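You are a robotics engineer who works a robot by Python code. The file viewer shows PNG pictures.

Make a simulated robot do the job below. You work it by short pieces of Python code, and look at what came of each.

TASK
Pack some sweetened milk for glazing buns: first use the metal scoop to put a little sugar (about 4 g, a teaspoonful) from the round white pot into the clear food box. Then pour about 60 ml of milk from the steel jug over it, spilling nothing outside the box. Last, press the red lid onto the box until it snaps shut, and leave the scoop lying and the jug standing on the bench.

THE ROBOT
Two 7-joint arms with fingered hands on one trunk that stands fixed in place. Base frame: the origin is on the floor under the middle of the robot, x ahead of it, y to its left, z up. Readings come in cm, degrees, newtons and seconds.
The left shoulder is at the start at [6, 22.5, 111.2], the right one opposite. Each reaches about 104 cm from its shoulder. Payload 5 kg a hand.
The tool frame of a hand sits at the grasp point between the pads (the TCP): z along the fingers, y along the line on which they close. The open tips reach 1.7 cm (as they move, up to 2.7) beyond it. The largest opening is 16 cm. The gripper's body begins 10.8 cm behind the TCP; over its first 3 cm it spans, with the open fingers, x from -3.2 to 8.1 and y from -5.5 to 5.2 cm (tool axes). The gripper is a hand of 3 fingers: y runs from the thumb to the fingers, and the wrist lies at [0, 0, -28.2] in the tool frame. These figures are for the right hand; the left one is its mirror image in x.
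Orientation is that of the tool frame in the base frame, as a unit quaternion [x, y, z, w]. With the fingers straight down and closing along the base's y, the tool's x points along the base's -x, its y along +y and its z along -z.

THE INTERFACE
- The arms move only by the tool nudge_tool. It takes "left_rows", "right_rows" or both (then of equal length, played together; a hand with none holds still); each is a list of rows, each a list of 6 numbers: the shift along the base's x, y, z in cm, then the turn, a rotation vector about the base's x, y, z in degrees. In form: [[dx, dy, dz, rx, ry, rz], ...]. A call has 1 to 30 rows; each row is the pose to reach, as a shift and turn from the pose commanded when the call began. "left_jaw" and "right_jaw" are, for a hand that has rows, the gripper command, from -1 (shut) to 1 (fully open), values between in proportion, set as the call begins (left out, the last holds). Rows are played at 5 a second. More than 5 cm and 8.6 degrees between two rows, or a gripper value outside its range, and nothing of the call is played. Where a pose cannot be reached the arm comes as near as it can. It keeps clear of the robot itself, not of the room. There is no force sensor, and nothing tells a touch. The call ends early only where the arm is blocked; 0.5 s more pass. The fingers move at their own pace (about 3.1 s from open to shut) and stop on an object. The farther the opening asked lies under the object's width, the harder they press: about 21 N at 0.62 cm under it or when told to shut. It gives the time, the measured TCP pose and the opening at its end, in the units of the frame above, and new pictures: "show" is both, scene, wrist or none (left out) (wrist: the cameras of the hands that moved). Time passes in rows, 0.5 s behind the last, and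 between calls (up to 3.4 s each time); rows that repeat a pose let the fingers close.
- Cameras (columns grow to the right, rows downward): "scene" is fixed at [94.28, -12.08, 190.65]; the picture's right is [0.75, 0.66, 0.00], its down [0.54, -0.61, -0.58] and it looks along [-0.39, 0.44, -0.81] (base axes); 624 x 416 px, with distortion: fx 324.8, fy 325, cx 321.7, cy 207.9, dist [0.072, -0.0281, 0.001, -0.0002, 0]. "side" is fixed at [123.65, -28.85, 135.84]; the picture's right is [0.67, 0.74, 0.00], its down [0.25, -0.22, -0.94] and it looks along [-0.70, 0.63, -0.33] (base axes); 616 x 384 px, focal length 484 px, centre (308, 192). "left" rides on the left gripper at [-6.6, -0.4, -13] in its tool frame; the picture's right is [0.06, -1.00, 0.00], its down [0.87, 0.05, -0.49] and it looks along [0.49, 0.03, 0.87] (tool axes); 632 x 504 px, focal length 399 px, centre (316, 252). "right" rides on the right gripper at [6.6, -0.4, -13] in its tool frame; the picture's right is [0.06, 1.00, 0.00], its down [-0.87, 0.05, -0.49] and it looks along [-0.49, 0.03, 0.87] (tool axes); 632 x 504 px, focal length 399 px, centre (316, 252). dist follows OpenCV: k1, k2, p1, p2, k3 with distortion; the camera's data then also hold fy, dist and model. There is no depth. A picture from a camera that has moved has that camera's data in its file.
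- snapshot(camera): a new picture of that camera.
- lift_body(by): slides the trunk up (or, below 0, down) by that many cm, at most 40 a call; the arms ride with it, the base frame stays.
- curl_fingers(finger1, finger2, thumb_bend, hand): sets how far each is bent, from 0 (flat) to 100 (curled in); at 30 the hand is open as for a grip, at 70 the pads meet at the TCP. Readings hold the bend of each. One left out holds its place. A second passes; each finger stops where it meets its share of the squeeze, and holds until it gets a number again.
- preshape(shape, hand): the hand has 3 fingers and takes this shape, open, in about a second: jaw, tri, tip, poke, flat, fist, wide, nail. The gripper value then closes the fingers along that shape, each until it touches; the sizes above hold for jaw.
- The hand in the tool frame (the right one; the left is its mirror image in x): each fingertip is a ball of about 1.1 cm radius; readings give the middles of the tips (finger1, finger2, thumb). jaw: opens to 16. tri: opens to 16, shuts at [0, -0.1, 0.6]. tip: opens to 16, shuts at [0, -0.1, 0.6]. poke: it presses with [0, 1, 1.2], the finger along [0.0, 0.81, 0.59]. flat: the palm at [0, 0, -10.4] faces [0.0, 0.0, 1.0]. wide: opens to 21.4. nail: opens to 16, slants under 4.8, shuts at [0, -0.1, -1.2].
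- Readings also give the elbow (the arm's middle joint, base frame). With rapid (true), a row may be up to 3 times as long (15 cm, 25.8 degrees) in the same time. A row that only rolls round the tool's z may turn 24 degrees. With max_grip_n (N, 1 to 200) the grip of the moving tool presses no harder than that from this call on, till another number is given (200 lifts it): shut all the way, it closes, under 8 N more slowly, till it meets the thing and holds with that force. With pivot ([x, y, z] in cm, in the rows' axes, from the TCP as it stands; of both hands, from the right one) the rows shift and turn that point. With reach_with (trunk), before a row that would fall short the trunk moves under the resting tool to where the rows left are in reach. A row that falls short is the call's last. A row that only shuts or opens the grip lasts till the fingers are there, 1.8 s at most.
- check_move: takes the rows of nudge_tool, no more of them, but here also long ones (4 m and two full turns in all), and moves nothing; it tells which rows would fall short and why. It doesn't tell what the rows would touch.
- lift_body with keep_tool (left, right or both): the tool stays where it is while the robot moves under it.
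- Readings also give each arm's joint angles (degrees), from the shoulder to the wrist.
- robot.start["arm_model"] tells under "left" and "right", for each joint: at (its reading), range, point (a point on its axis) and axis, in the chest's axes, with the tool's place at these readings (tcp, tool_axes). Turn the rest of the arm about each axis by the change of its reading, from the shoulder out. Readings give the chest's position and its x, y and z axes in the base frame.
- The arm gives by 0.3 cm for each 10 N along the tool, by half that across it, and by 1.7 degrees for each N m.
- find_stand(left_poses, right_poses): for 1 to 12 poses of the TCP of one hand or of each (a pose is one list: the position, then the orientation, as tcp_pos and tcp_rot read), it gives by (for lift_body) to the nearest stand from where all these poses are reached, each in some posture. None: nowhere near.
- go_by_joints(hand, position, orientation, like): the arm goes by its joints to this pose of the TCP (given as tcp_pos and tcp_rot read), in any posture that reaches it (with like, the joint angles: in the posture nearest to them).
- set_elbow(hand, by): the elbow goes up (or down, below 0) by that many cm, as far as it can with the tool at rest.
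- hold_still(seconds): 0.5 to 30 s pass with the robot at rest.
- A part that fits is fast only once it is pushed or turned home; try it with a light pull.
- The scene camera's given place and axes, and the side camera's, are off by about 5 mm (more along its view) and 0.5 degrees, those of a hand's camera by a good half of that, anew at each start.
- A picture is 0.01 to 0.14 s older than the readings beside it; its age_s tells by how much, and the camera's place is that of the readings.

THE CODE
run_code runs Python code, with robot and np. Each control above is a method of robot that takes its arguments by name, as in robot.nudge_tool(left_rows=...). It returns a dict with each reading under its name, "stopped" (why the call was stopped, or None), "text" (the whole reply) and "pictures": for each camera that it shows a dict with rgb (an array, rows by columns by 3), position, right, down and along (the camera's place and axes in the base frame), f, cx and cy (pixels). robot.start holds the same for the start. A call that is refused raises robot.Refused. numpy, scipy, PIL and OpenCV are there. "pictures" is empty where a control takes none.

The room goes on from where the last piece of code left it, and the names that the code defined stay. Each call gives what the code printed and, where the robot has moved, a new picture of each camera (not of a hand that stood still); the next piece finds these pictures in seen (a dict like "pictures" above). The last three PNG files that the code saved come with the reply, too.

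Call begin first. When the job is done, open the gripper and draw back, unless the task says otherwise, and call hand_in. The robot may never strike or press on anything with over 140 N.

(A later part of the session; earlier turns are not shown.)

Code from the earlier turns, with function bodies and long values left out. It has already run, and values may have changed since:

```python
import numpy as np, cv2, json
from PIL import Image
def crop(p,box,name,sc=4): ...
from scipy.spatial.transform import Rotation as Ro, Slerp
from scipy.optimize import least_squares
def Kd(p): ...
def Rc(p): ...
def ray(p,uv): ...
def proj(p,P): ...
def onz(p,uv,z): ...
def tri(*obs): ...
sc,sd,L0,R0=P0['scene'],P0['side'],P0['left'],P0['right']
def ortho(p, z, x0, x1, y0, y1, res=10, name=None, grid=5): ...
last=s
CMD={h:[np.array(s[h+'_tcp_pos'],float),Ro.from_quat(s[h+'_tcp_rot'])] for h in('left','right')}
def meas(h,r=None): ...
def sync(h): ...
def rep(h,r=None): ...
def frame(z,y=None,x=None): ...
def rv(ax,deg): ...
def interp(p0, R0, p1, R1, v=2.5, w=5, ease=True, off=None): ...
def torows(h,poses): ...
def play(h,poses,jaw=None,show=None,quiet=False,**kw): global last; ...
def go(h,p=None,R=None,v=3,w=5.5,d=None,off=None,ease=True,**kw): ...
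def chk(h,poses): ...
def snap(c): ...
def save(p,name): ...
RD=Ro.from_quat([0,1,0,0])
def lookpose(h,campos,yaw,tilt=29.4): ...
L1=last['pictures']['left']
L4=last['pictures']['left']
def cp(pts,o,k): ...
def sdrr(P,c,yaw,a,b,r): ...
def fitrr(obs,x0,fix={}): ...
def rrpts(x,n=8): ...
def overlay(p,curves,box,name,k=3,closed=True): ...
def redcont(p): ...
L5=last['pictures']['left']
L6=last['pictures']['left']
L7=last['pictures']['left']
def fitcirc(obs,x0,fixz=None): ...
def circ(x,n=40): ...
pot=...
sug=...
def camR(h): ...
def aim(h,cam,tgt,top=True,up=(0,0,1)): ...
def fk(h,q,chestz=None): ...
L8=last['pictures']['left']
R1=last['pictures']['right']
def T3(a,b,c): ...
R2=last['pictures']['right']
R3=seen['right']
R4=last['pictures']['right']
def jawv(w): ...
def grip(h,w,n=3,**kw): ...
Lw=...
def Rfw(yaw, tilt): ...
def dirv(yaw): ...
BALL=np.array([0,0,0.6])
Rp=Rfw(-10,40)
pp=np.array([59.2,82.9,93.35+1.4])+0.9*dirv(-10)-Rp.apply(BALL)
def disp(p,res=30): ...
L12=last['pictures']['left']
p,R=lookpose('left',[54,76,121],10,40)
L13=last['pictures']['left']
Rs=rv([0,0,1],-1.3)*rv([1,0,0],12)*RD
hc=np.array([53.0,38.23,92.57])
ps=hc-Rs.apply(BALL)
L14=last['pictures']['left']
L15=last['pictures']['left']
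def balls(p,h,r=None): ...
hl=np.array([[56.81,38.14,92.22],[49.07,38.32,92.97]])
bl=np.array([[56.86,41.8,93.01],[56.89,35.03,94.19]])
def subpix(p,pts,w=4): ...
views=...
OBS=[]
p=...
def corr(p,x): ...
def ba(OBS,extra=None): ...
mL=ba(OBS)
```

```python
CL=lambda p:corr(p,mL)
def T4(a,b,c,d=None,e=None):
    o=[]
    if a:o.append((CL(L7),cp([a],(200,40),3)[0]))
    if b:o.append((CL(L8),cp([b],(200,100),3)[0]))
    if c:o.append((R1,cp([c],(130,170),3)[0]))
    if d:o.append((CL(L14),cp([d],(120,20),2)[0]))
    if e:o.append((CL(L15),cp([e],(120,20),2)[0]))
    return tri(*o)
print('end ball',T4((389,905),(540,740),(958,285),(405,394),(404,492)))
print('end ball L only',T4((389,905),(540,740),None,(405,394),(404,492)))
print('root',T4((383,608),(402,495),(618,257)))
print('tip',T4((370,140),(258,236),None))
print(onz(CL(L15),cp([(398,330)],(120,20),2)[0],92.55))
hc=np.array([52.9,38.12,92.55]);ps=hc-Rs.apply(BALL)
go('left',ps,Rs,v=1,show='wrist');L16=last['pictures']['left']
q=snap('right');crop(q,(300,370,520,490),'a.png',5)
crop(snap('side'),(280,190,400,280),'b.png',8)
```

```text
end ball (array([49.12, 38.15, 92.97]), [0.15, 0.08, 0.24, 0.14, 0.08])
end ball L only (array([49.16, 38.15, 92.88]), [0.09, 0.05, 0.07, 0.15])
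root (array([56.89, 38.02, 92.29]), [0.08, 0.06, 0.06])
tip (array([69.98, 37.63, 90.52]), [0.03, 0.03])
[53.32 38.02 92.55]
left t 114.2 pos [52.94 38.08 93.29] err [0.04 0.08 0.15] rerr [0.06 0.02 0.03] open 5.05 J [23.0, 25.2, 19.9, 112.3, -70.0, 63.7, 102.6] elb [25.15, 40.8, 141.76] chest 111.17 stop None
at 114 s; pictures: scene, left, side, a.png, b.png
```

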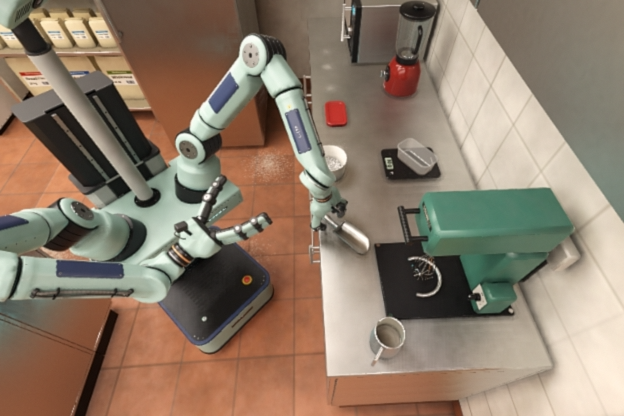

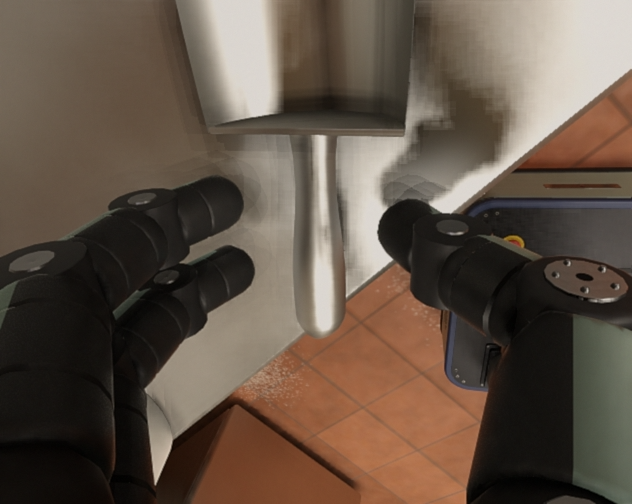

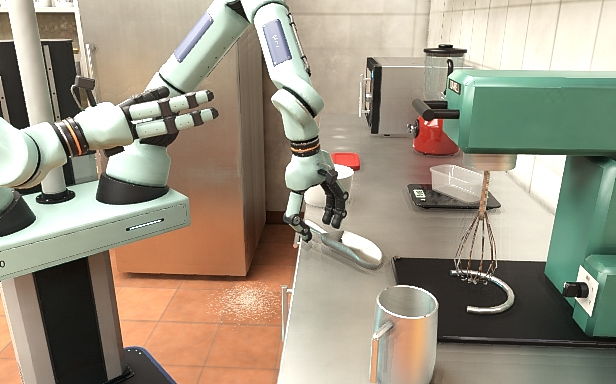

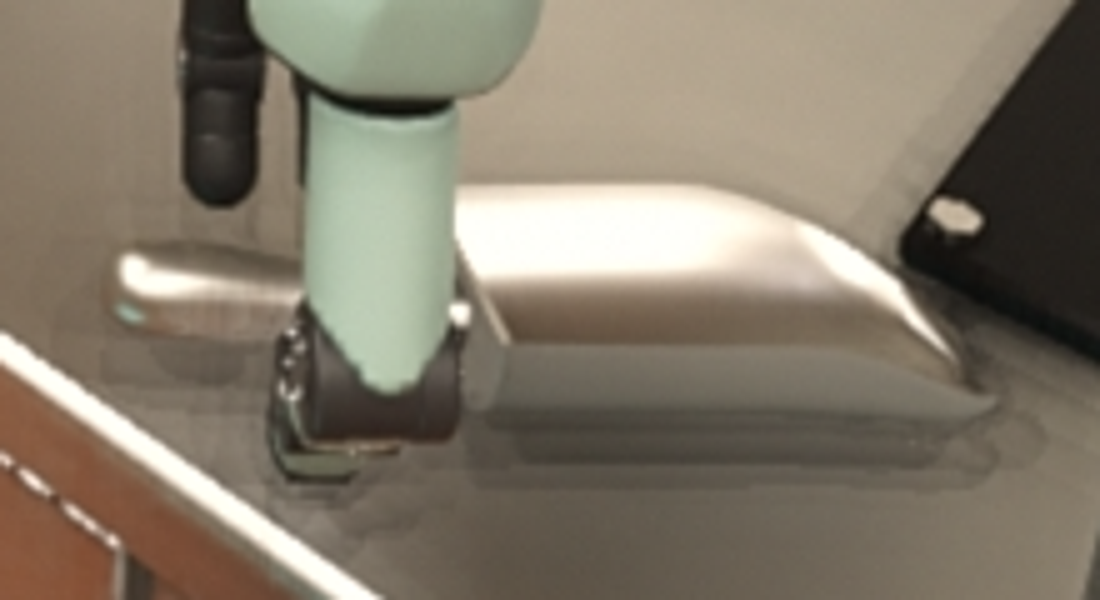

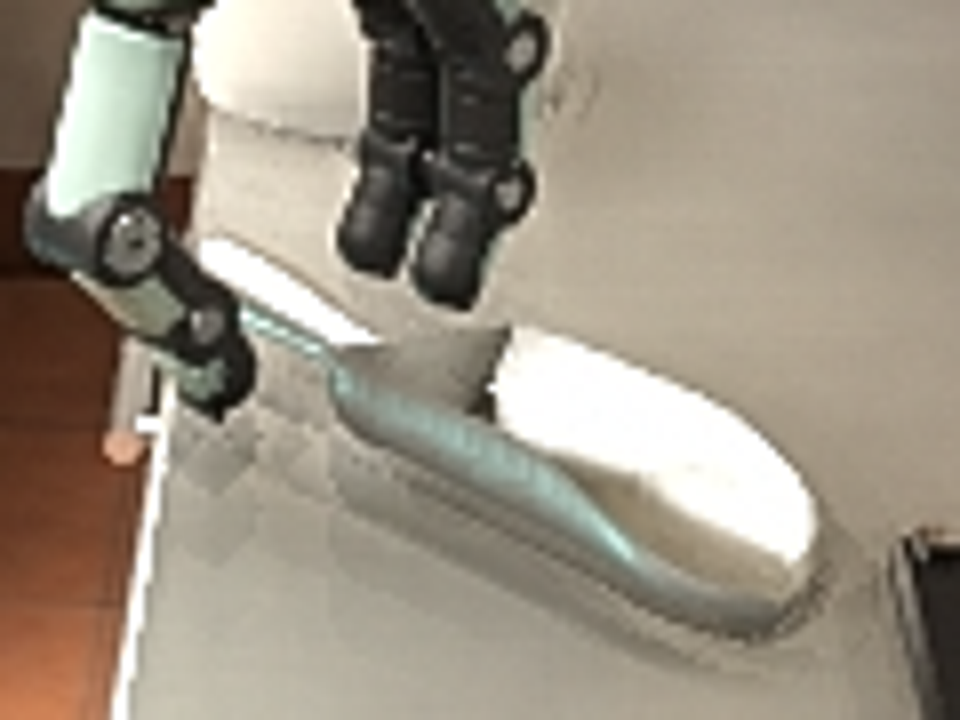

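```python
print(tri((CL(L16),(208,130)),(CL(L7),cp([(238,611)],(200,40),3)[0]),(CL(L8),cp([(267,527)],(200,100),3)[0])))
print(tri((CL(L16),(405,131.5)),(CL(L7),cp([(510,598)],(200,40),3)[0]),(CL(L8),cp([(515,408)],(200,100),3)[0])))
ps=ps+[0,0,-0.2];go('left',ps)
grip('left',0,8,max_grip_n=8);print(last['left_fingertips'])
grip('left',0,5,max_grip_n=200,show='wrist');print(last['left_fingertips']);L17=last['pictures']['left']
go('left',ps+[0,0,5],v=1,show='wrist');print(last['left_fingertips']);L18=last['pictures']['left']
R5=snap('right');crop(R5,(300,330,520,490),'a.png',4);save(L17,'b.png')
```

```text
(array([56.96, 41.75, 93.04]), [0.06, 0.09, 0.04])
(array([56.93, 34.89, 94.24]), [0.07, 0.08, 0.02])
left t 114.7 pos [52.89 37.99 92.92] err [-0.01 -0.01 -0.02] rerr [ 0.06 -0.1   0.02] open 5.05 J [23.0, 25.4, 19.8, 112.4, -70.2, 63.3, 102.9] elb [25.33, 41.06, 141.57] chest 111.17 stop None
left t 117.7 pos [52.89 38.   92.92] err [-0.01  0.   -0.02] rerr [ 0.06 -0.1   0.02] open 1.84 J [23.0, 25.4, 19.8, 112.4, -70.2, 63.3, 103.0] elb [25.33, 41.06, 141.57] chest 111.17 stop None
[[-1.51, 1.38, 0.61], [1.49, 1.69, 0.54], [-0.04, -2.23, 0.37]]
left t 118.8 pos [52.89 38.   92.93] err [-0.01  0.   -0.01] rerr [ 0.06 -0.11  0.14] open 1.72 J [23.0, 25.3, 19.8, 112.4, -70.2, 63.3, 103.0] elb [25.33, 41.06, 141.57] chest 111.17 stop None
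[[-1.49, 1.37, 0.59], [1.49, 1.69, 0.54], [0.01, -2.11, 0.44]]
left t 120.8 pos [52.88 37.87 98.02] err [-0.02 -0.13  0.08] rerr [0.06 0.02 0.03] open 1.72 J [21.7, 21.0, 20.7, 109.9, -66.8, 69.5, 95.9] elb [23.04, 40.19, 143.31] chest 111.17 stop None
[[-1.52, 1.37, 0.51], [1.52, 1.6, 0.53], [0.01, -2.11, 0.44]]
at 121 s; pictures: scene, left, side, a.png, b.png
```

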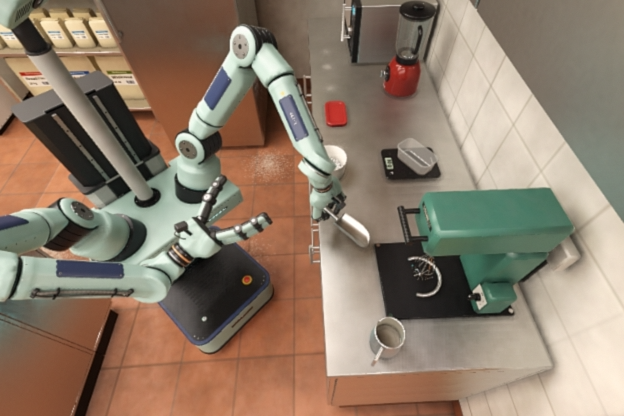

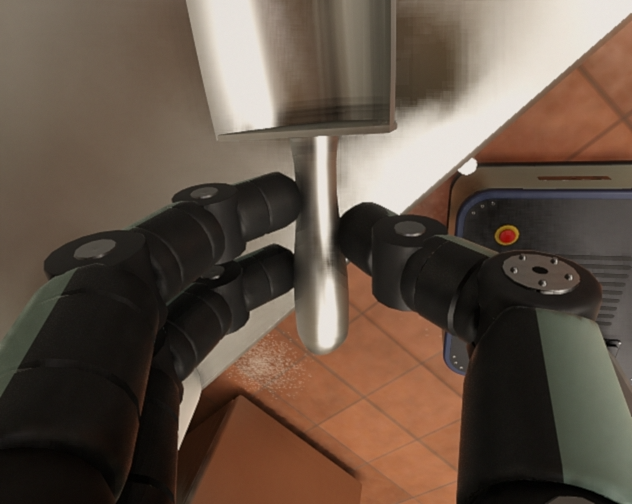

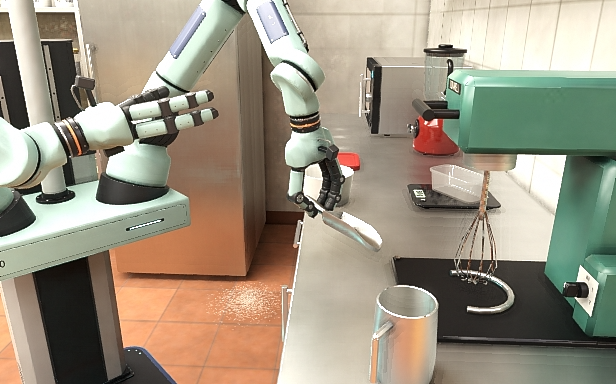

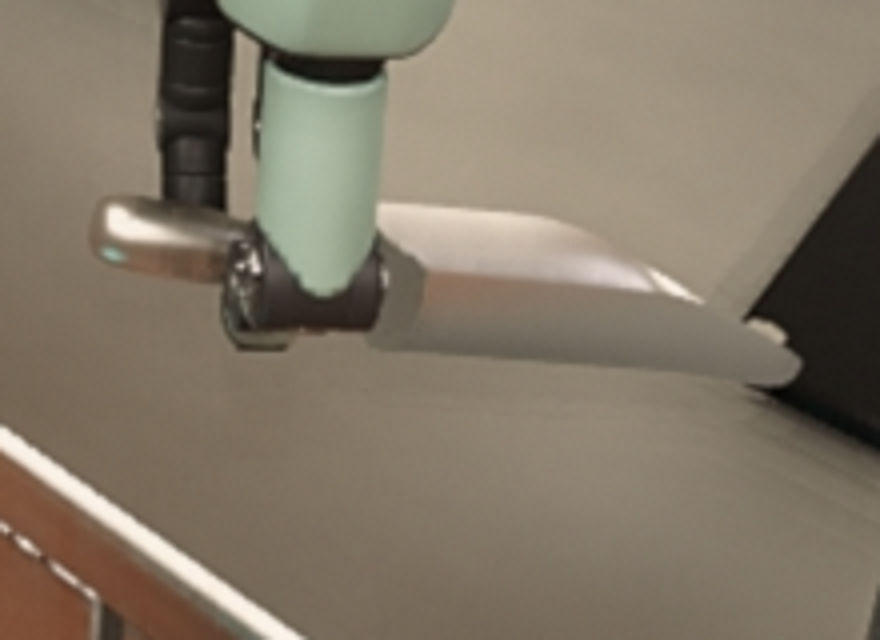

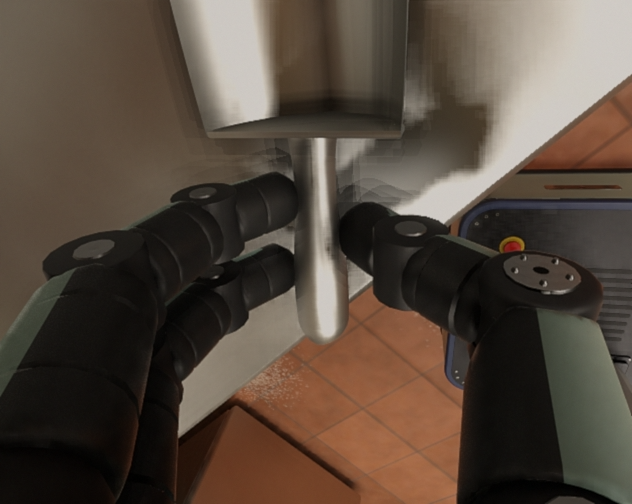

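```python
last=robot.hold_still(seconds=4)
L19=snap('left');R6=snap('right');S6=snap('side')
crop(np.hstack([L18['rgb'][0:380,170:430],L19['rgb'][0:380,170:430]]),(0,0,520,380),'a.png',3)
crop(R6,(300,330,520,490),'b.png',5)
crop(S6,(280,180,400,270),'c.png',8)
print(last['left_fingertips'],last['left_opening'])
```

```text
[[-1.52, 1.37, 0.51], [1.52, 1.6, 0.53], [0.01, -2.11, 0.44]] 1.72
at 125 s; pictures: scene, side, a.png, b.png, c.png
```

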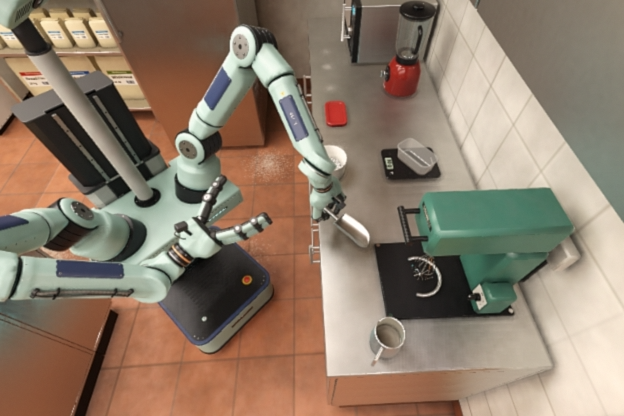

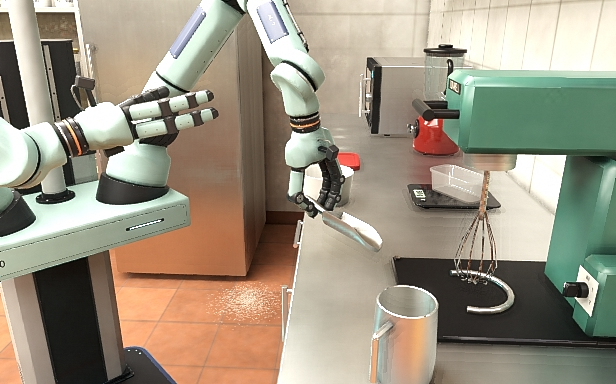

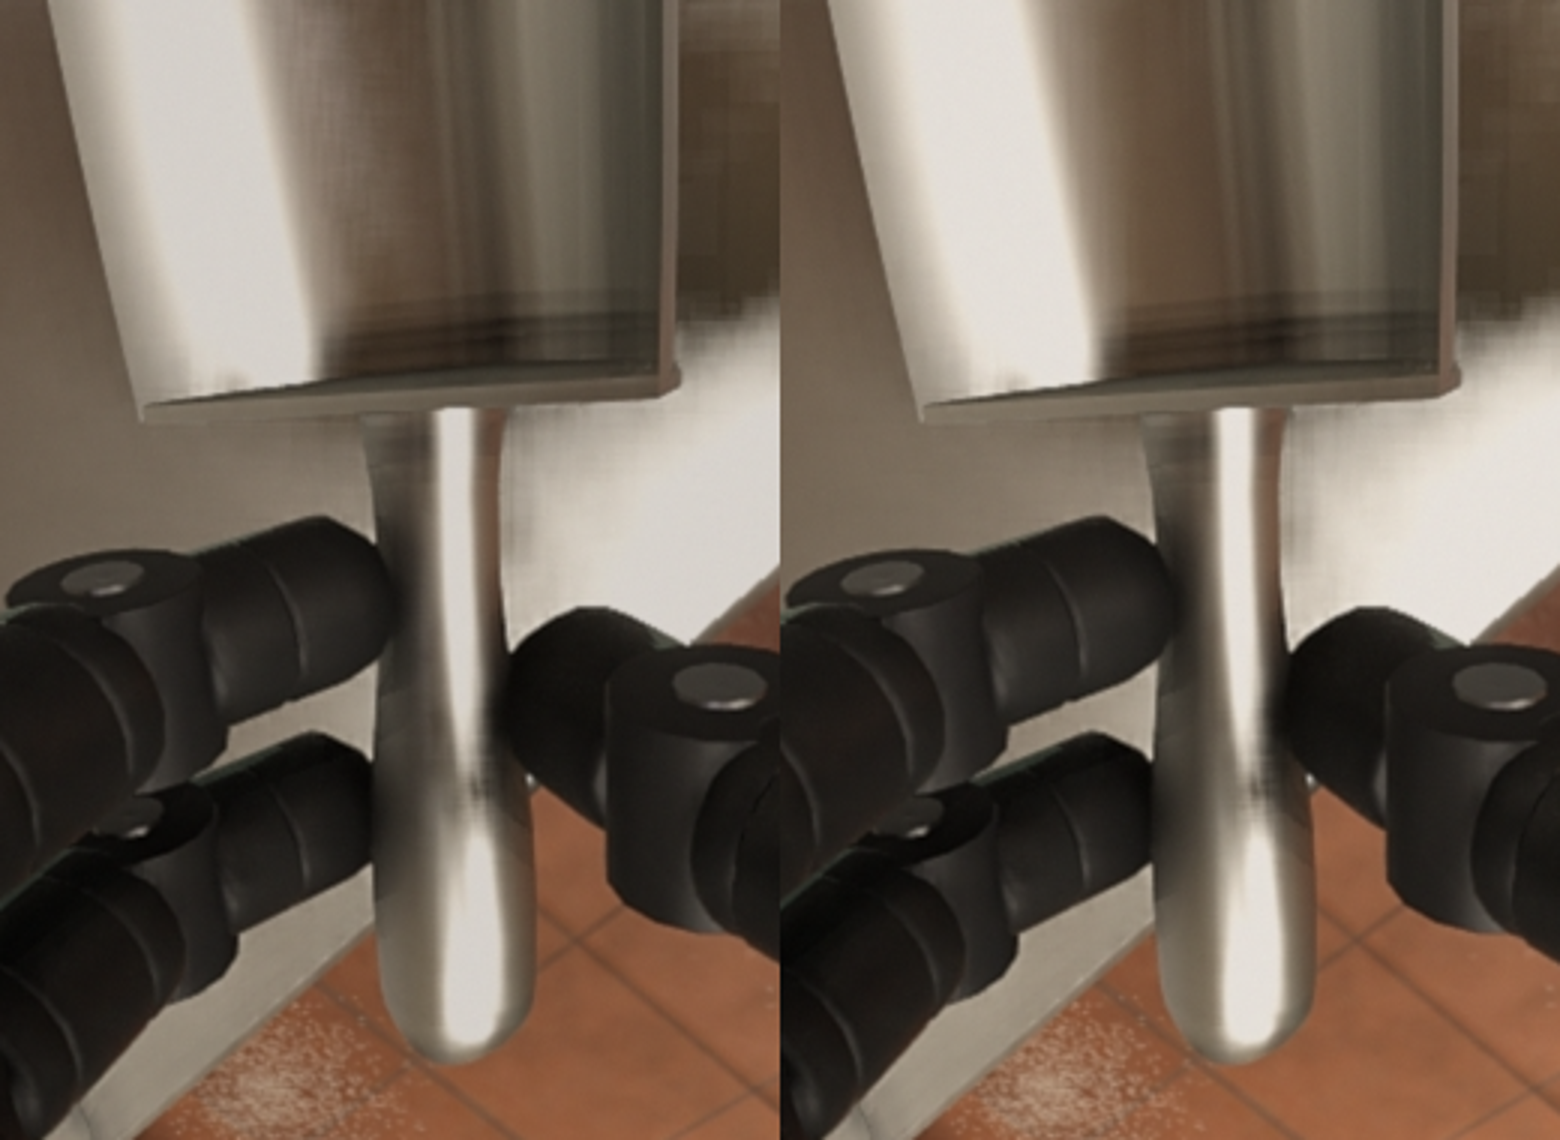

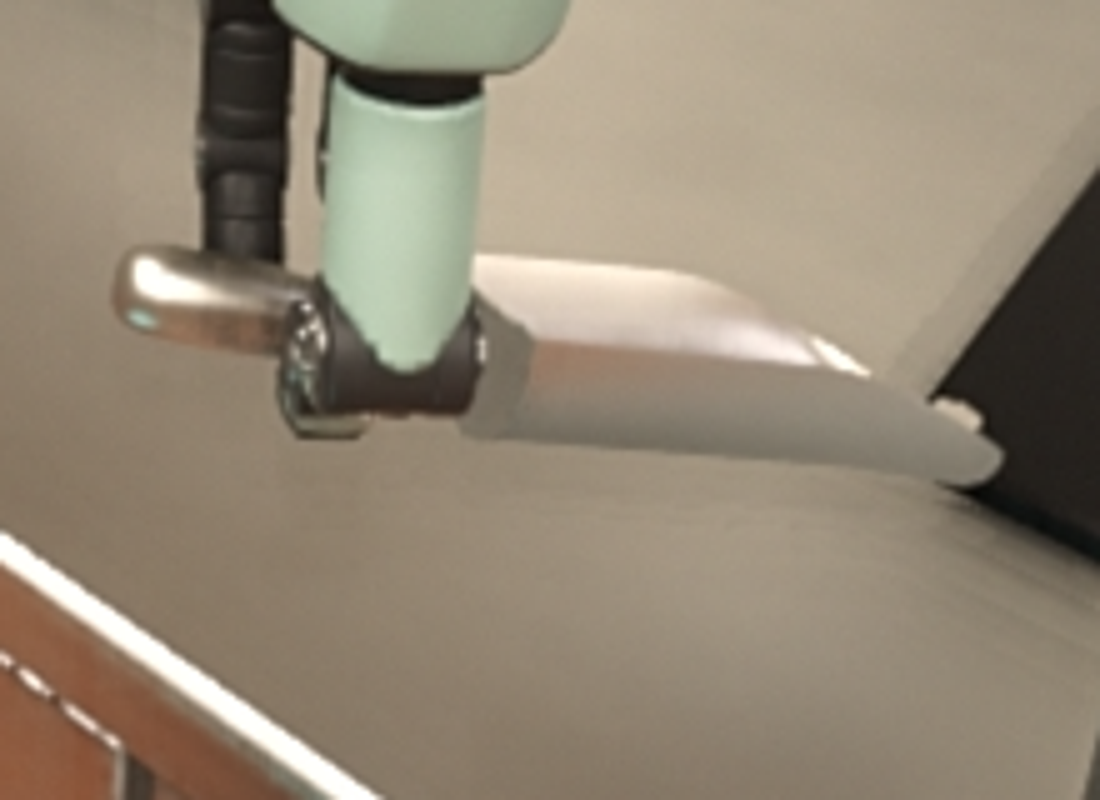

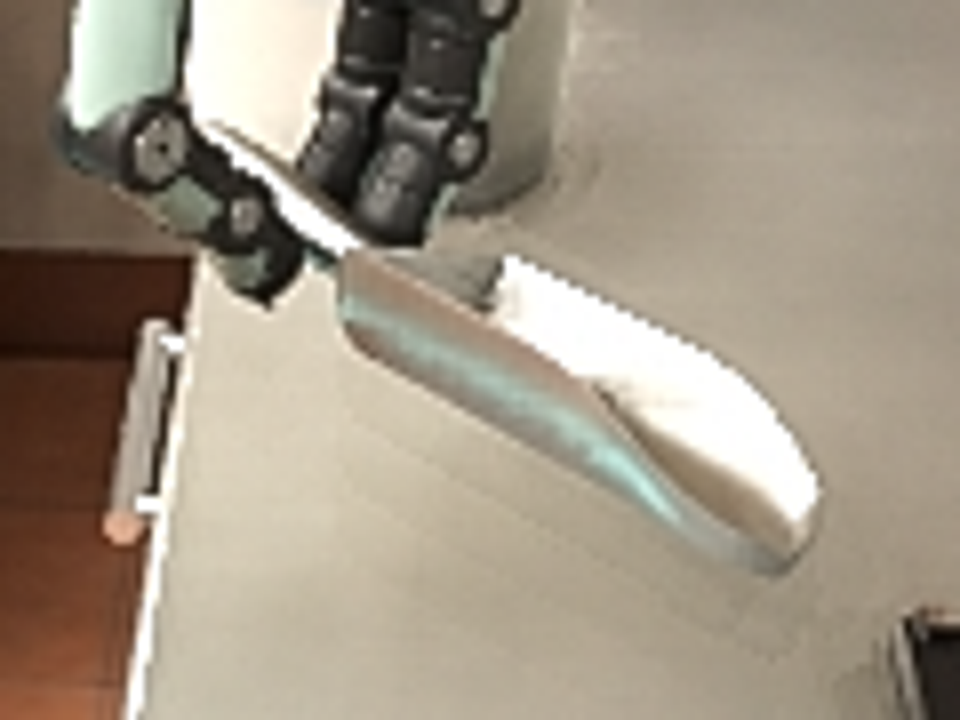

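```python
SM={'sl':[0,3.47,0],'sr':[0,-3.47,0],'tip':[12.95,0,-3.17],'ball':[-7.8,0,-0.69],'root':[0,0,-1.35]}
def scurves():
    # edge of the bowl: a half ellipse section cut by a falling line
    a=np.linspace(-90,90,25);y=3.47*np.sin(np.radians(a));z=-3.2*np.cos(np.radians(a))
    x=7.6+5.35*np.sqrt(1-(1-np.cos(np.radians(a)))**1.0*1.0+1e-9)**1.3
    edge=np.vstack([[0,-3.47,0],np.stack([x,y,z],1),[0,3.47,0]])
    back=np.stack([0*a,y,z],1)
    return [edge,back,np.array([SM['root'],SM['ball']]),np.array([[0,0,-3.2],SM['tip']])]
SC=scurves()
def fitscoop(obs,p0,R0,lines=[]):
    def f(x):
        R=Ro.from_rotvec(x[3:])*R0;p=p0+x[:3]
        r=[(proj(c,p+R.apply(SM[k]))[0]-uv)*w for c,k,uv,w in obs]
        for c,a,b,uv,w in lines:
            A,B=proj(c,p+R.apply([a,b]));t=(B-A)/np.linalg.norm(B-A);r.append([w*(t[0]*(uv[1]-A[1])-t[1]*(uv[0]-A[0]))])
        return np.concatenate(r)
    r=least_squares(f,np.zeros(6));print('res',r.fun)
    return p0+r.x[:3],Ro.from_rotvec(r.x[3:])*R0
c19=CL(L19)
so,sR=fitscoop([(c19,'sl',cp([(141,418)],(170,0),3)[0],1),(c19,'sr',cp([(660,395)],(170,0),3)[0],1),(c19,'ball',cp([(458,985)],(170,0),3)[0],.5),
 (R6,'sr',cp([(530,340)],(300,330),5)[0],.5),(R6,'ball',cp([(165,295)],(300,330),5)[0],.5),(R6,'tip',cp([(998,455)],(300,330),5)[0],.3)],np.array([57,38.3,98.]),rv([1,0,0],-15),
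 [(c19,[0,3.47,0],[5,3.47,0],cp([(48,0)],(170,0),3)[0],1),(c19,[0,-3.47,0],[5,-3.47,0],cp([(663,0)],(170,0),3)[0],1)])
print(so,sR.as_euler('ZYX',degrees=True),so+sR.apply(SM['tip']))
cv=[so+sR.apply(c) for c in SC]
overlay(R6,cv,(300,330,520,490),'a.png',5,False);overlay(S6,cv,(280,180,400,270),'b.png',8,False)
o0=np.array([56.95,38.3,93.6]);R0s=Ro.from_euler('ZYX',[-0.5,0,-10],degrees=True)
overlay(R1,[o0+R0s.apply(c) for c in SC],(130,170,500,330),'c.png',3,False)
```

```text
res [-2.17 -0.03  2.6   0.39  0.72 -2.17 -0.52 -2.01 -1.64 -2.18 -2.96 -1.46 -1.84  1.93]
[56.75 38.38 98.18] [  2.61   6.01 -16.38] [69.34 38.06 93.8 ]
at 125 s; pictures: a.png, b.png, c.png
```

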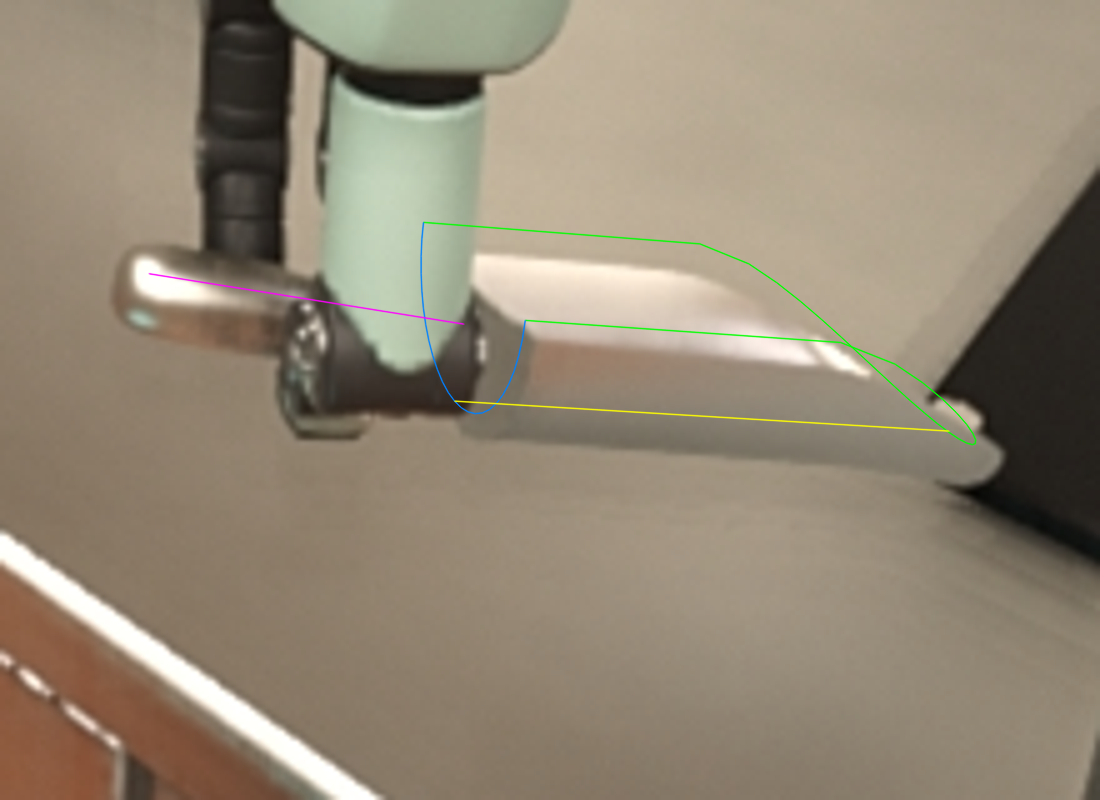

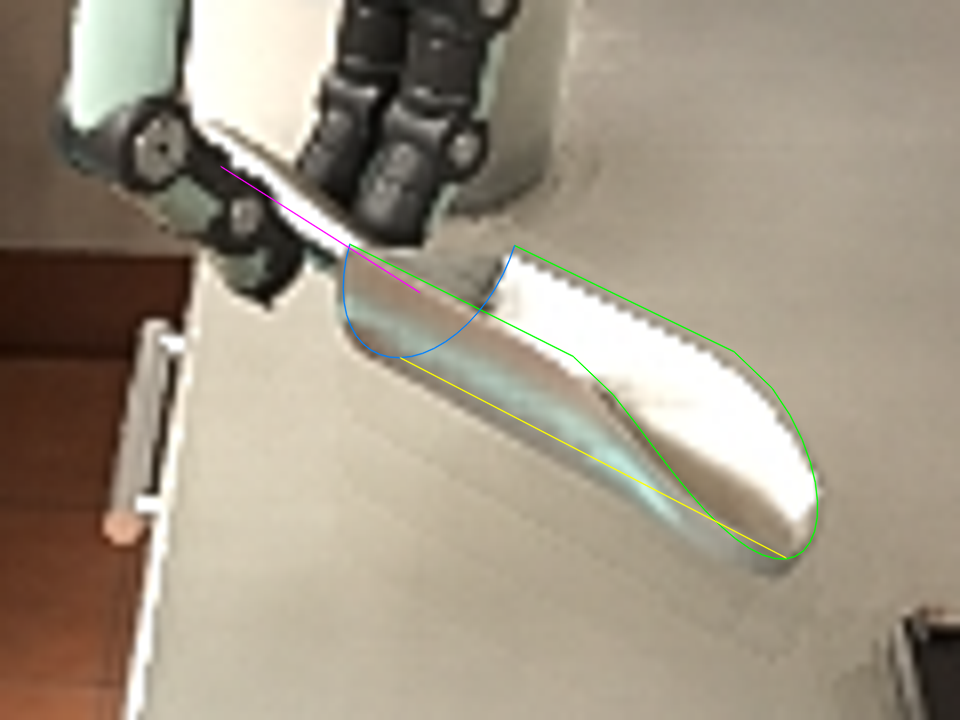

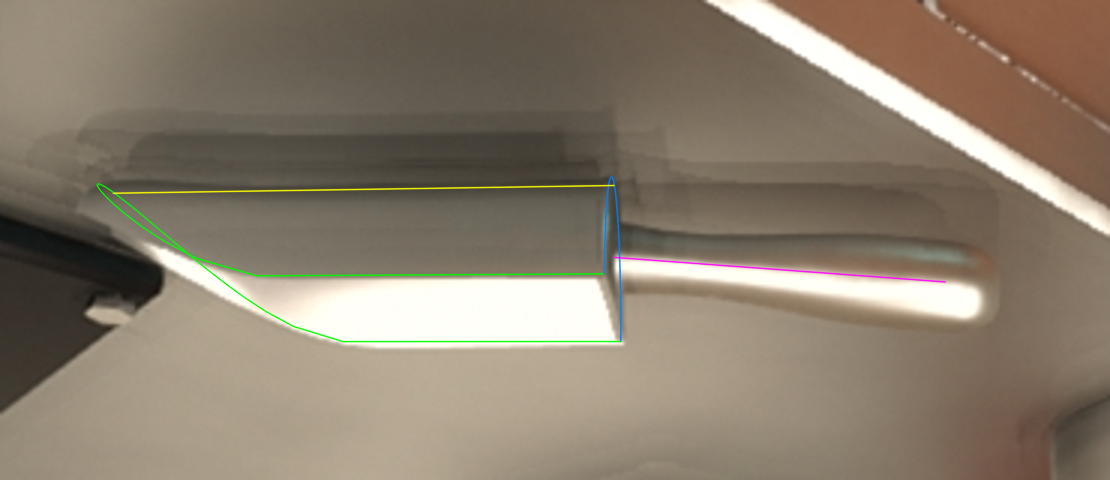

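```python
pT,RT=CMD['left']
SH=[RT.inv().apply(so-pT),RT.inv()*sR]   # scoop in the hand
def sframe(yaw,pitch,roll=0): return Ro.from_euler('ZYX',[yaw,pitch,roll],degrees=True)
def hand4(tip,yaw,pitch,roll=0):
    Rsc=sframe(yaw,pitch,roll);R=Rsc*SH[1].inv()
    return np.array(tip,float)-Rsc.apply(SM['tip'])-R.apply(SH[0]),R
def scoopnow():
    p,R=CMD['left'];return p+R.apply(SH[0]),R*SH[1]
def wrist(pose): return pose[0]+pose[1].apply([0,0,-28.2])
go('left',d=[-3,6,8],v=1.5)
for a in [((35.3,56.8,93),-30,55),((39,54.6,93),-30,35),((39,54.6,102),-30,-10),((60,83,100),-30,-10),((60,83,96),-30,30),((60,83,96),-30,45),((58,50,106),-30,0)]:
    h=hand4(*a);print(a,h[0],wrist(h),np.linalg.norm(wrist(h)-[6,22.5,111.2]))
chk('left',[hand4(*a) for a in [((55,52,106),-30,0),((35.3,56.8,103),-30,55),((35.3,56.8,93),-30,55),((39,54.6,93),-30,35),((39,54.6,102),-30,-10),((60,83,102),-30,-10),((60,83,96),-30,30),((60,83,96),-30,45)]])
```

```text
left t 127.5 pos [ 49.98  43.97 105.99] err [ 0.08 -0.03  0.05] rerr [0.06 0.12 0.16] open 1.72 J [25.8, 11.0, 19.2, 106.3, -61.3, 76.5, 78.1] elb [16.67, 39.17, 146.31] chest 111.17 stop None
((35.3, 56.8, 93), -30, 55) [ 28.73  60.58 108.16] [ 37.9   39.88 124.98] 38.856573715581106
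((39, 54.6, 93), -30, 35) [ 28.33  60.74 104.66] [ 31.57  43.48 126.72] 36.53099764718723
((39, 54.6, 102), -30, -10) [ 24.32  63.06 101.54] [ 11.14  55.27 125.22] 36.012619118214396
((60, 83, 100), -30, -10) [45.32 91.46 99.54] [ 32.14  83.67 123.22] 67.59865455350011
((60, 83, 96), -30, 30) [ 48.49  89.63 106.54] [ 50.03  73.34 129.51] 69.70441004603609
((60, 83, 96), -30, 45) [ 51.25  88.03 109.62] [ 57.65  68.94 129.36] 71.79306707674704
((58, 50, 106), -30, 0) [ 43.47  58.37 108.49] [ 33.96  48.47 133.12] 44.00274298717494
every row is in reach
left fingertips at the last pose, as now bent (base frame): [[53.1, 88.4, 108.8], [51.5, 90.0, 110.9], [49.6, 87.1, 108.8]]
at 127 s; pictures: scene, left, side
```

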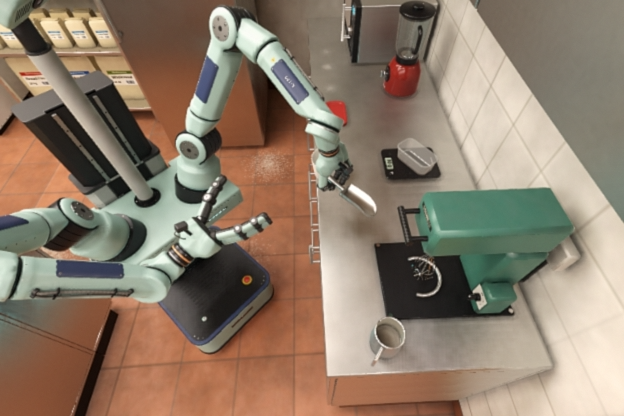

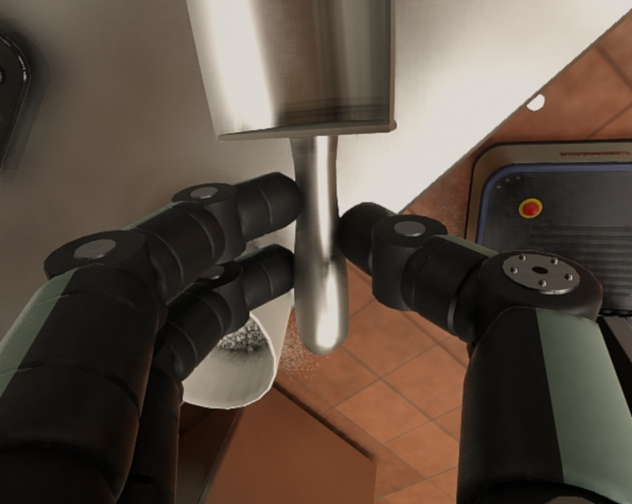

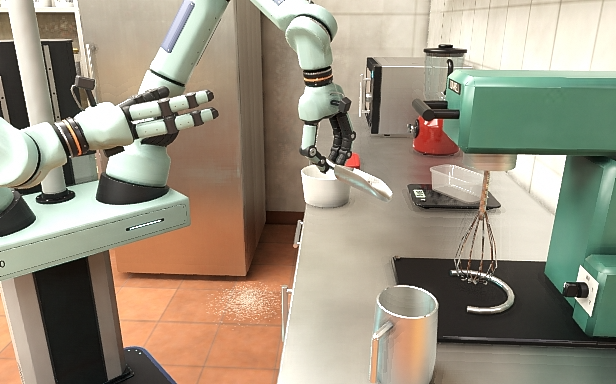

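```python
def TIPOFF(): return SH[0]+SH[1].apply(SM['tip'])
def gos(tip,yaw,pitch,roll=0,**kw):
    p,R=hand4(tip,yaw,pitch,roll);return go('left',p,R,off=TIPOFF(),**kw)
gos((50,57,106),0,0,v=2,w=4)
La=snap('left')
gos((36,56.8,102),0,55,v=2,w=4)
Lb=snap('left')
p,R=aim('right',np.array([60,22,113.]),[36,57,101],top=True);print(p,wrist((p,R)))
chk('right',[(p,R)])
crop(np.hstack([L19['rgb'][0:380,170:430],La['rgb'][0:380,170:430],Lb['rgb'][0:380,170:430]]),(0,0,780,380),'a.png',2)
```

```text
left t 131.9 pos [ 33.23  57.02 108.51] err [-0.    0.04  0.02] rerr [-0.19  0.05  0.36] open 1.72 J [38.6, -15.0, 9.2, 130.6, -67.3, 51.4, 75.8] elb [1.08, 31.6, 150.1] chest 111.28 stop None
left t 136.9 pos [ 28.42  56.88 117.18] err [-0.    0.1   0.02] rerr [ 0.07 -0.09  0.17] open 1.68 J [36.0, 7.1, 21.6, 107.2, -107.5, 134.8, 20.7] elb [13.55, 39.44, 146.67] chest 111.28 stop None
[ 52.31  33.93 109.64] [ 67.81  11.32 103.01]
right hand would fall short: row 1 (row 1: joint 7 at its end (1 is at the shoulder); short by 2.1 cm and 3.0 degrees; another posture of the arm reaches the last pose; with reach_with the robot looks for a place from which the rows are in reach)
right fingertips at the last pose, as now bent (base frame): [[59.7, 39.2, 111.2], [59.2, 39.8, 108.3], [44.5, 29.1, 109.8]]
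at 137 s; pictures: scene, left, side, a.png
```

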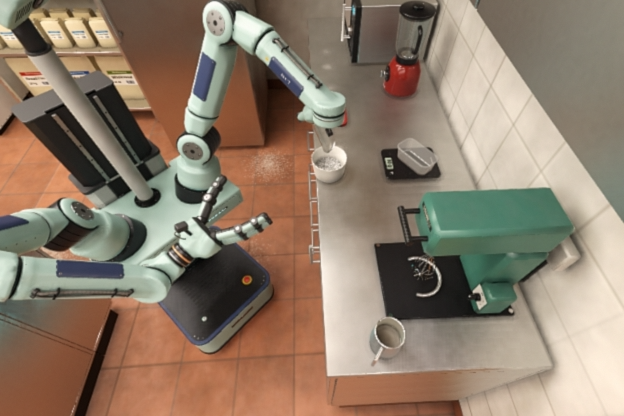

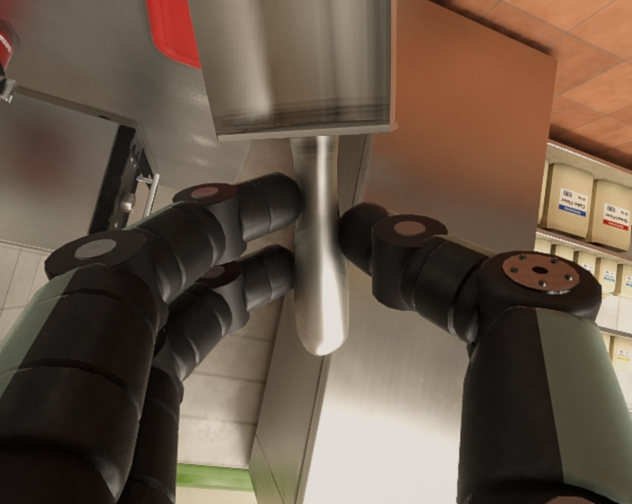

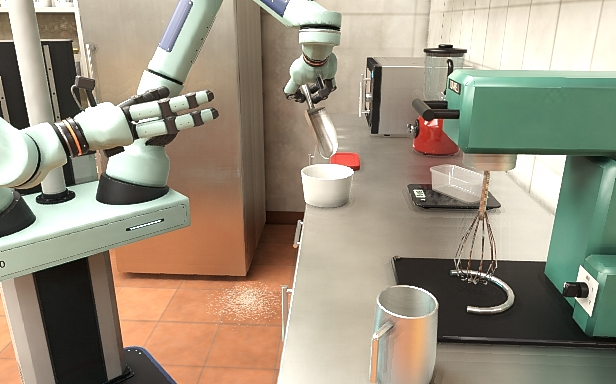

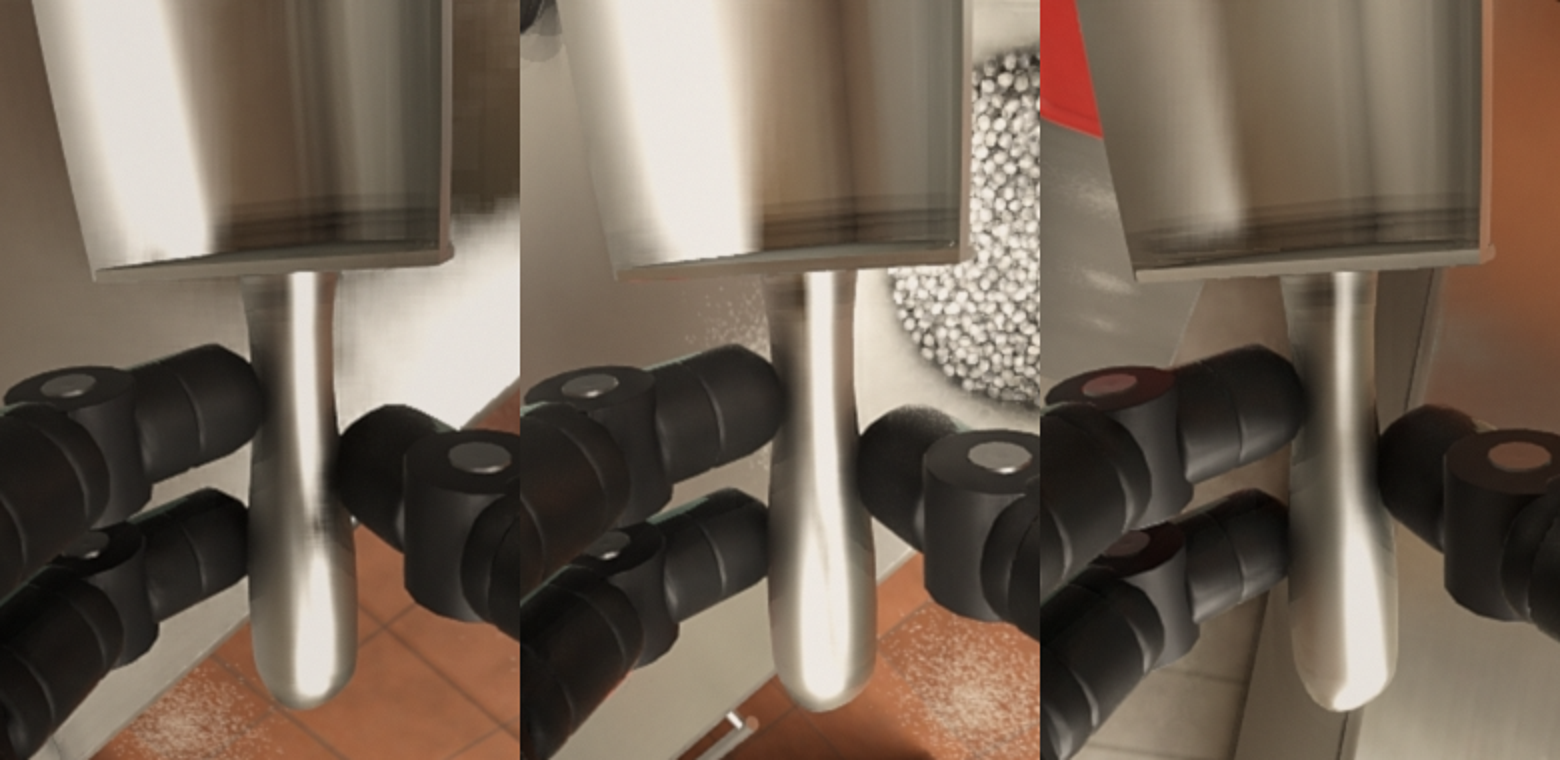

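```python
for cam in ([56,22,114],[52,22,114],[48,22,112]):
    p,R=aim('right',np.array(cam,float),[38,57,100],top=True);print(p,wrist((p,R)))
    r=chk('right',[(p,R)])
    if 'every row' in r['text']:break
go('right',p,R,show='wrist');R7=last['pictures']['right']
so,sR=scoopnow();cv=[so+sR.apply(c) for c in SC]
overlay(R7,cv+[circ(pot),circ(sug)],(200,100,460,360),'a.png',4,False)
```

```text
[ 49.98  34.58 109.71] [ 62.69   9.86 104.9 ]
every row is in reach
right fingertips at the last pose, as now bent (base frame): [[57.9, 39.0, 111.3], [57.6, 39.4, 108.3], [41.6, 30.8, 109.8]]
right t 140.1 pos [ 49.94  34.52 109.81] err [-0.04 -0.06  0.1 ] rerr [0.16 0.25 0.09] open 16.01 J [-12.1, 74.7, 25.5, 72.1, -93.0, -81.6, 163.5] elb [44.48, -15.27, 121.42] chest 111.29 stop None
at 140 s; pictures: scene, right, side, a.png
```

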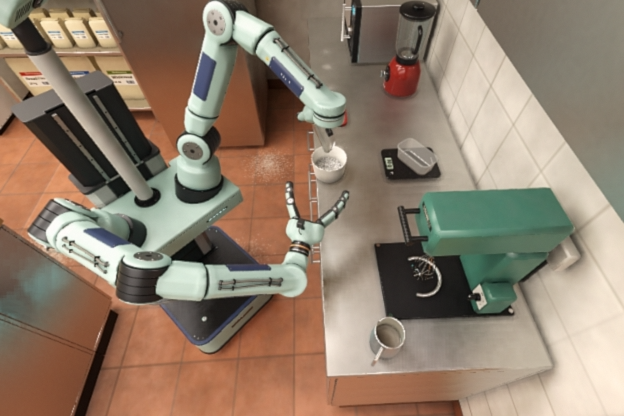

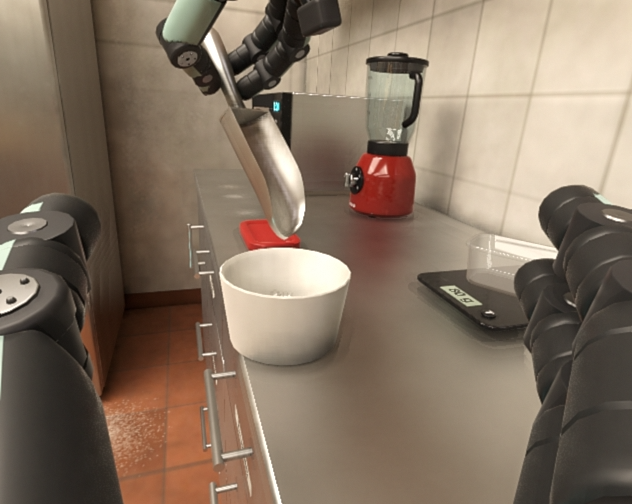

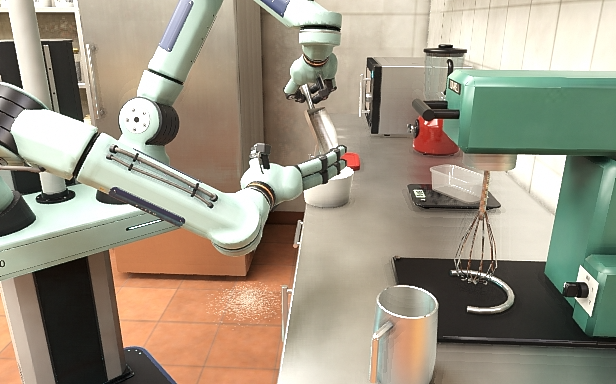

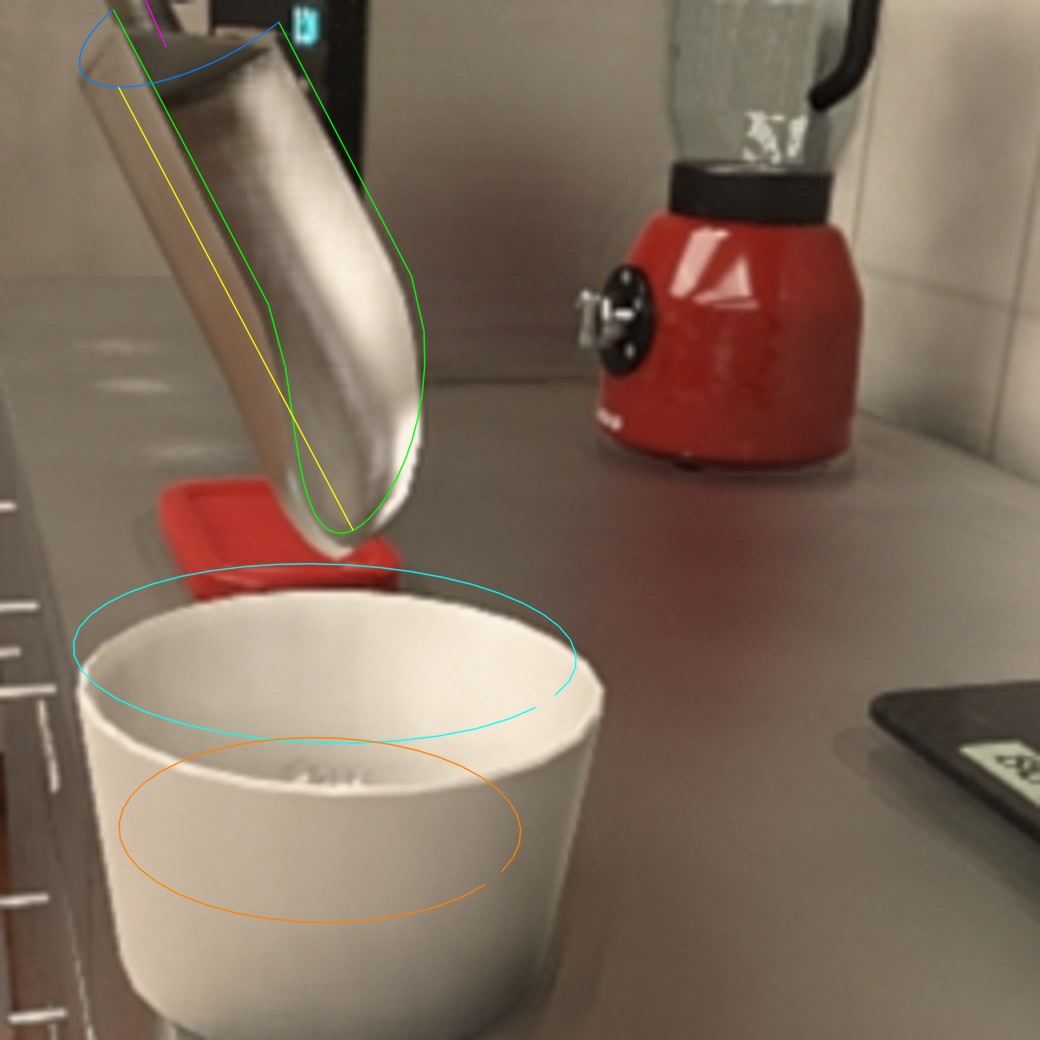

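```python
def ba2(OL,OR):
    OBS=OL+OR;ids=sorted({o[1] for o in OBS});vs=list({id(o[0]):o[0] for o in OBS}.values());vi={id(v):i for i,v in enumerate(vs)}
    isR={id(o[0]) for o in OR}
    X0=np.array([tri(*[(o[0],o[2]) for o in OBS if o[1]==k])[0] for k in ids]);N=12+6*len(vs)
    def f(x):
        n=x[12:N].reshape(-1,6);X=x[N:].reshape(-1,3)
        cs=[corr(v,(x[6:12] if id(v) in isR else x[:6])+n[i]) for i,v in enumerate(vs)]
        r=[(proj(cs[vi[id(p)]],X[ids.index(k)])[0]-uv)/0.7 for p,k,uv in OBS]
        return np.concatenate(r+[x[:12]/.3,(n/[.08,.08,.08,.13,.13,.13]).ravel()])
    r=least_squares(f,np.concatenate([np.zeros(N),X0.ravel()]),loss='soft_l1')
    sig=np.sqrt(np.diag(np.linalg.inv(r.jac.T@r.jac)))[:12]
    print('mount',r.x[:12],'+-',sig,'cost',r.cost,len(r.fun));X=r.x[N:].reshape(-1,3)
    for k,x in zip(ids,X):print(k,x)
    return r.x[:6],r.x[6:12]
OL=OBS+[(L7,'b1',cp([(209,76)],(200,40),3)[0]),(L8,'b1',cp([(117,214)],(200,100),3)[0]),(L16,'sl',(208,130)),(L16,'sr',(405,131.5)),(L16,'knob',(484,142))][:4]
OL+=[(L1,'T',(619,46)),(L5,'T',(395,252.5)),(L13,'T',(393,308))]
OR=[(R1,'sl',cp([(624,344)],(130,170),3)[0]),(R1,'sr',cp([(598,279)],(130,170),3)[0]),(R1,'b1',cp([(110,312)],(130,170),3)[0]),(R1,'knob',(435,42)),
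 (R6,'b1',cp([(958,412)],(300,330),5)[0]),(R2,'b2',(392,206.5)),(R4,'b2',(207,263)),(R3,'b2',(404,128.5)),(R2,'bc',(113,66)),(R4,'bc',(455,497)),(R0,'bc',(298,313))]
crop(R7,(420,265,520,335),'a.png',10)
OR+=[(R7,'T',(489,313.5))]
c=subpix(R7,[(457,285),(481,304),(463,307),(440,287)],3);print(c)
OR+=[(R7,'d%d'%i,c[i]) for i in range(4)]
mL,mR=ba2(OL,OR)
CL=lambda p:corr(p,mL); CRr=lambda p:corr(p,mR)
pot=fitcirc([(CL(L6),cp([(490,162),(720,250),(817,475),(735,705),(500,810),(265,712),(171,490),(250,270)],(160,100),3)),
 (CL(L0),cp([(705,74),(860,140),(922,290),(850,445),(745,478),(600,420),(532,260),(590,130)],(0,30),3)),
 (CRr(R7),cp([(78,685),(170,612),(330,589),(500,615),(604,690),(520,770),(340,797),(170,768)],(200,100),4))],[36,57,98,7])
sug=fitcirc([(CL(L6),cp([(495,260),(650,325),(718,480),(650,640),(495,705),(340,638),(275,480),(340,325)],(160,100),3)),
 (CL(L0),cp([(745,98),(850,145),(897,260),(855,365),(760,407),(655,365),(608,250),(650,140)],(0,30),3)),(CRr(R7),cp([(330,765),(300,767),(360,768)],(200,100),4))],[36,57,92,5.5])
overlay(CRr(R7),cv+[circ(pot),circ(sug),circ([pot[0],pot[1],90.1,5.5])],(200,100,460,380),'b.png',4,False)
```

```text
[[457.   285.  ]
 [481.97 304.14]
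 [463.   307.  ]
 [439.33 286.6 ]]
mount [ 0.04 -0.21 -0.5   0.01  0.06 -0.04  0.07 -0.15  0.42  0.07 -0.29 -0.05] +- [0.13 0.12 0.14 0.17 0.17 0.16 0.16 0.16 0.2  0.19 0.21 0.2 ] cost 52.18298079924402 248
T [56.14 71.73 91.98]
b1 [71.49 41.84 91.83]
b2 [88.11 24.72 91.87]
bc [84.77  0.51 90.  ]
d0 [50.94 78.67 91.81]
d1 [55.2  74.44 91.87]
d2 [53.48 72.66 91.73]
d3 [49.22 76.95 91.77]
estop [16.56 12.87 25.3 ]
knob [50.03 30.42 80.17]
sl [57.01 41.69 92.87]
sr [57.02 34.81 94.16]
circle [35.57 56.94 97.95  7.03] rms 0.141
circle [35.54 56.87 92.61  5.78] rms 0.095
at 140 s; pictures: a.png, b.png
```

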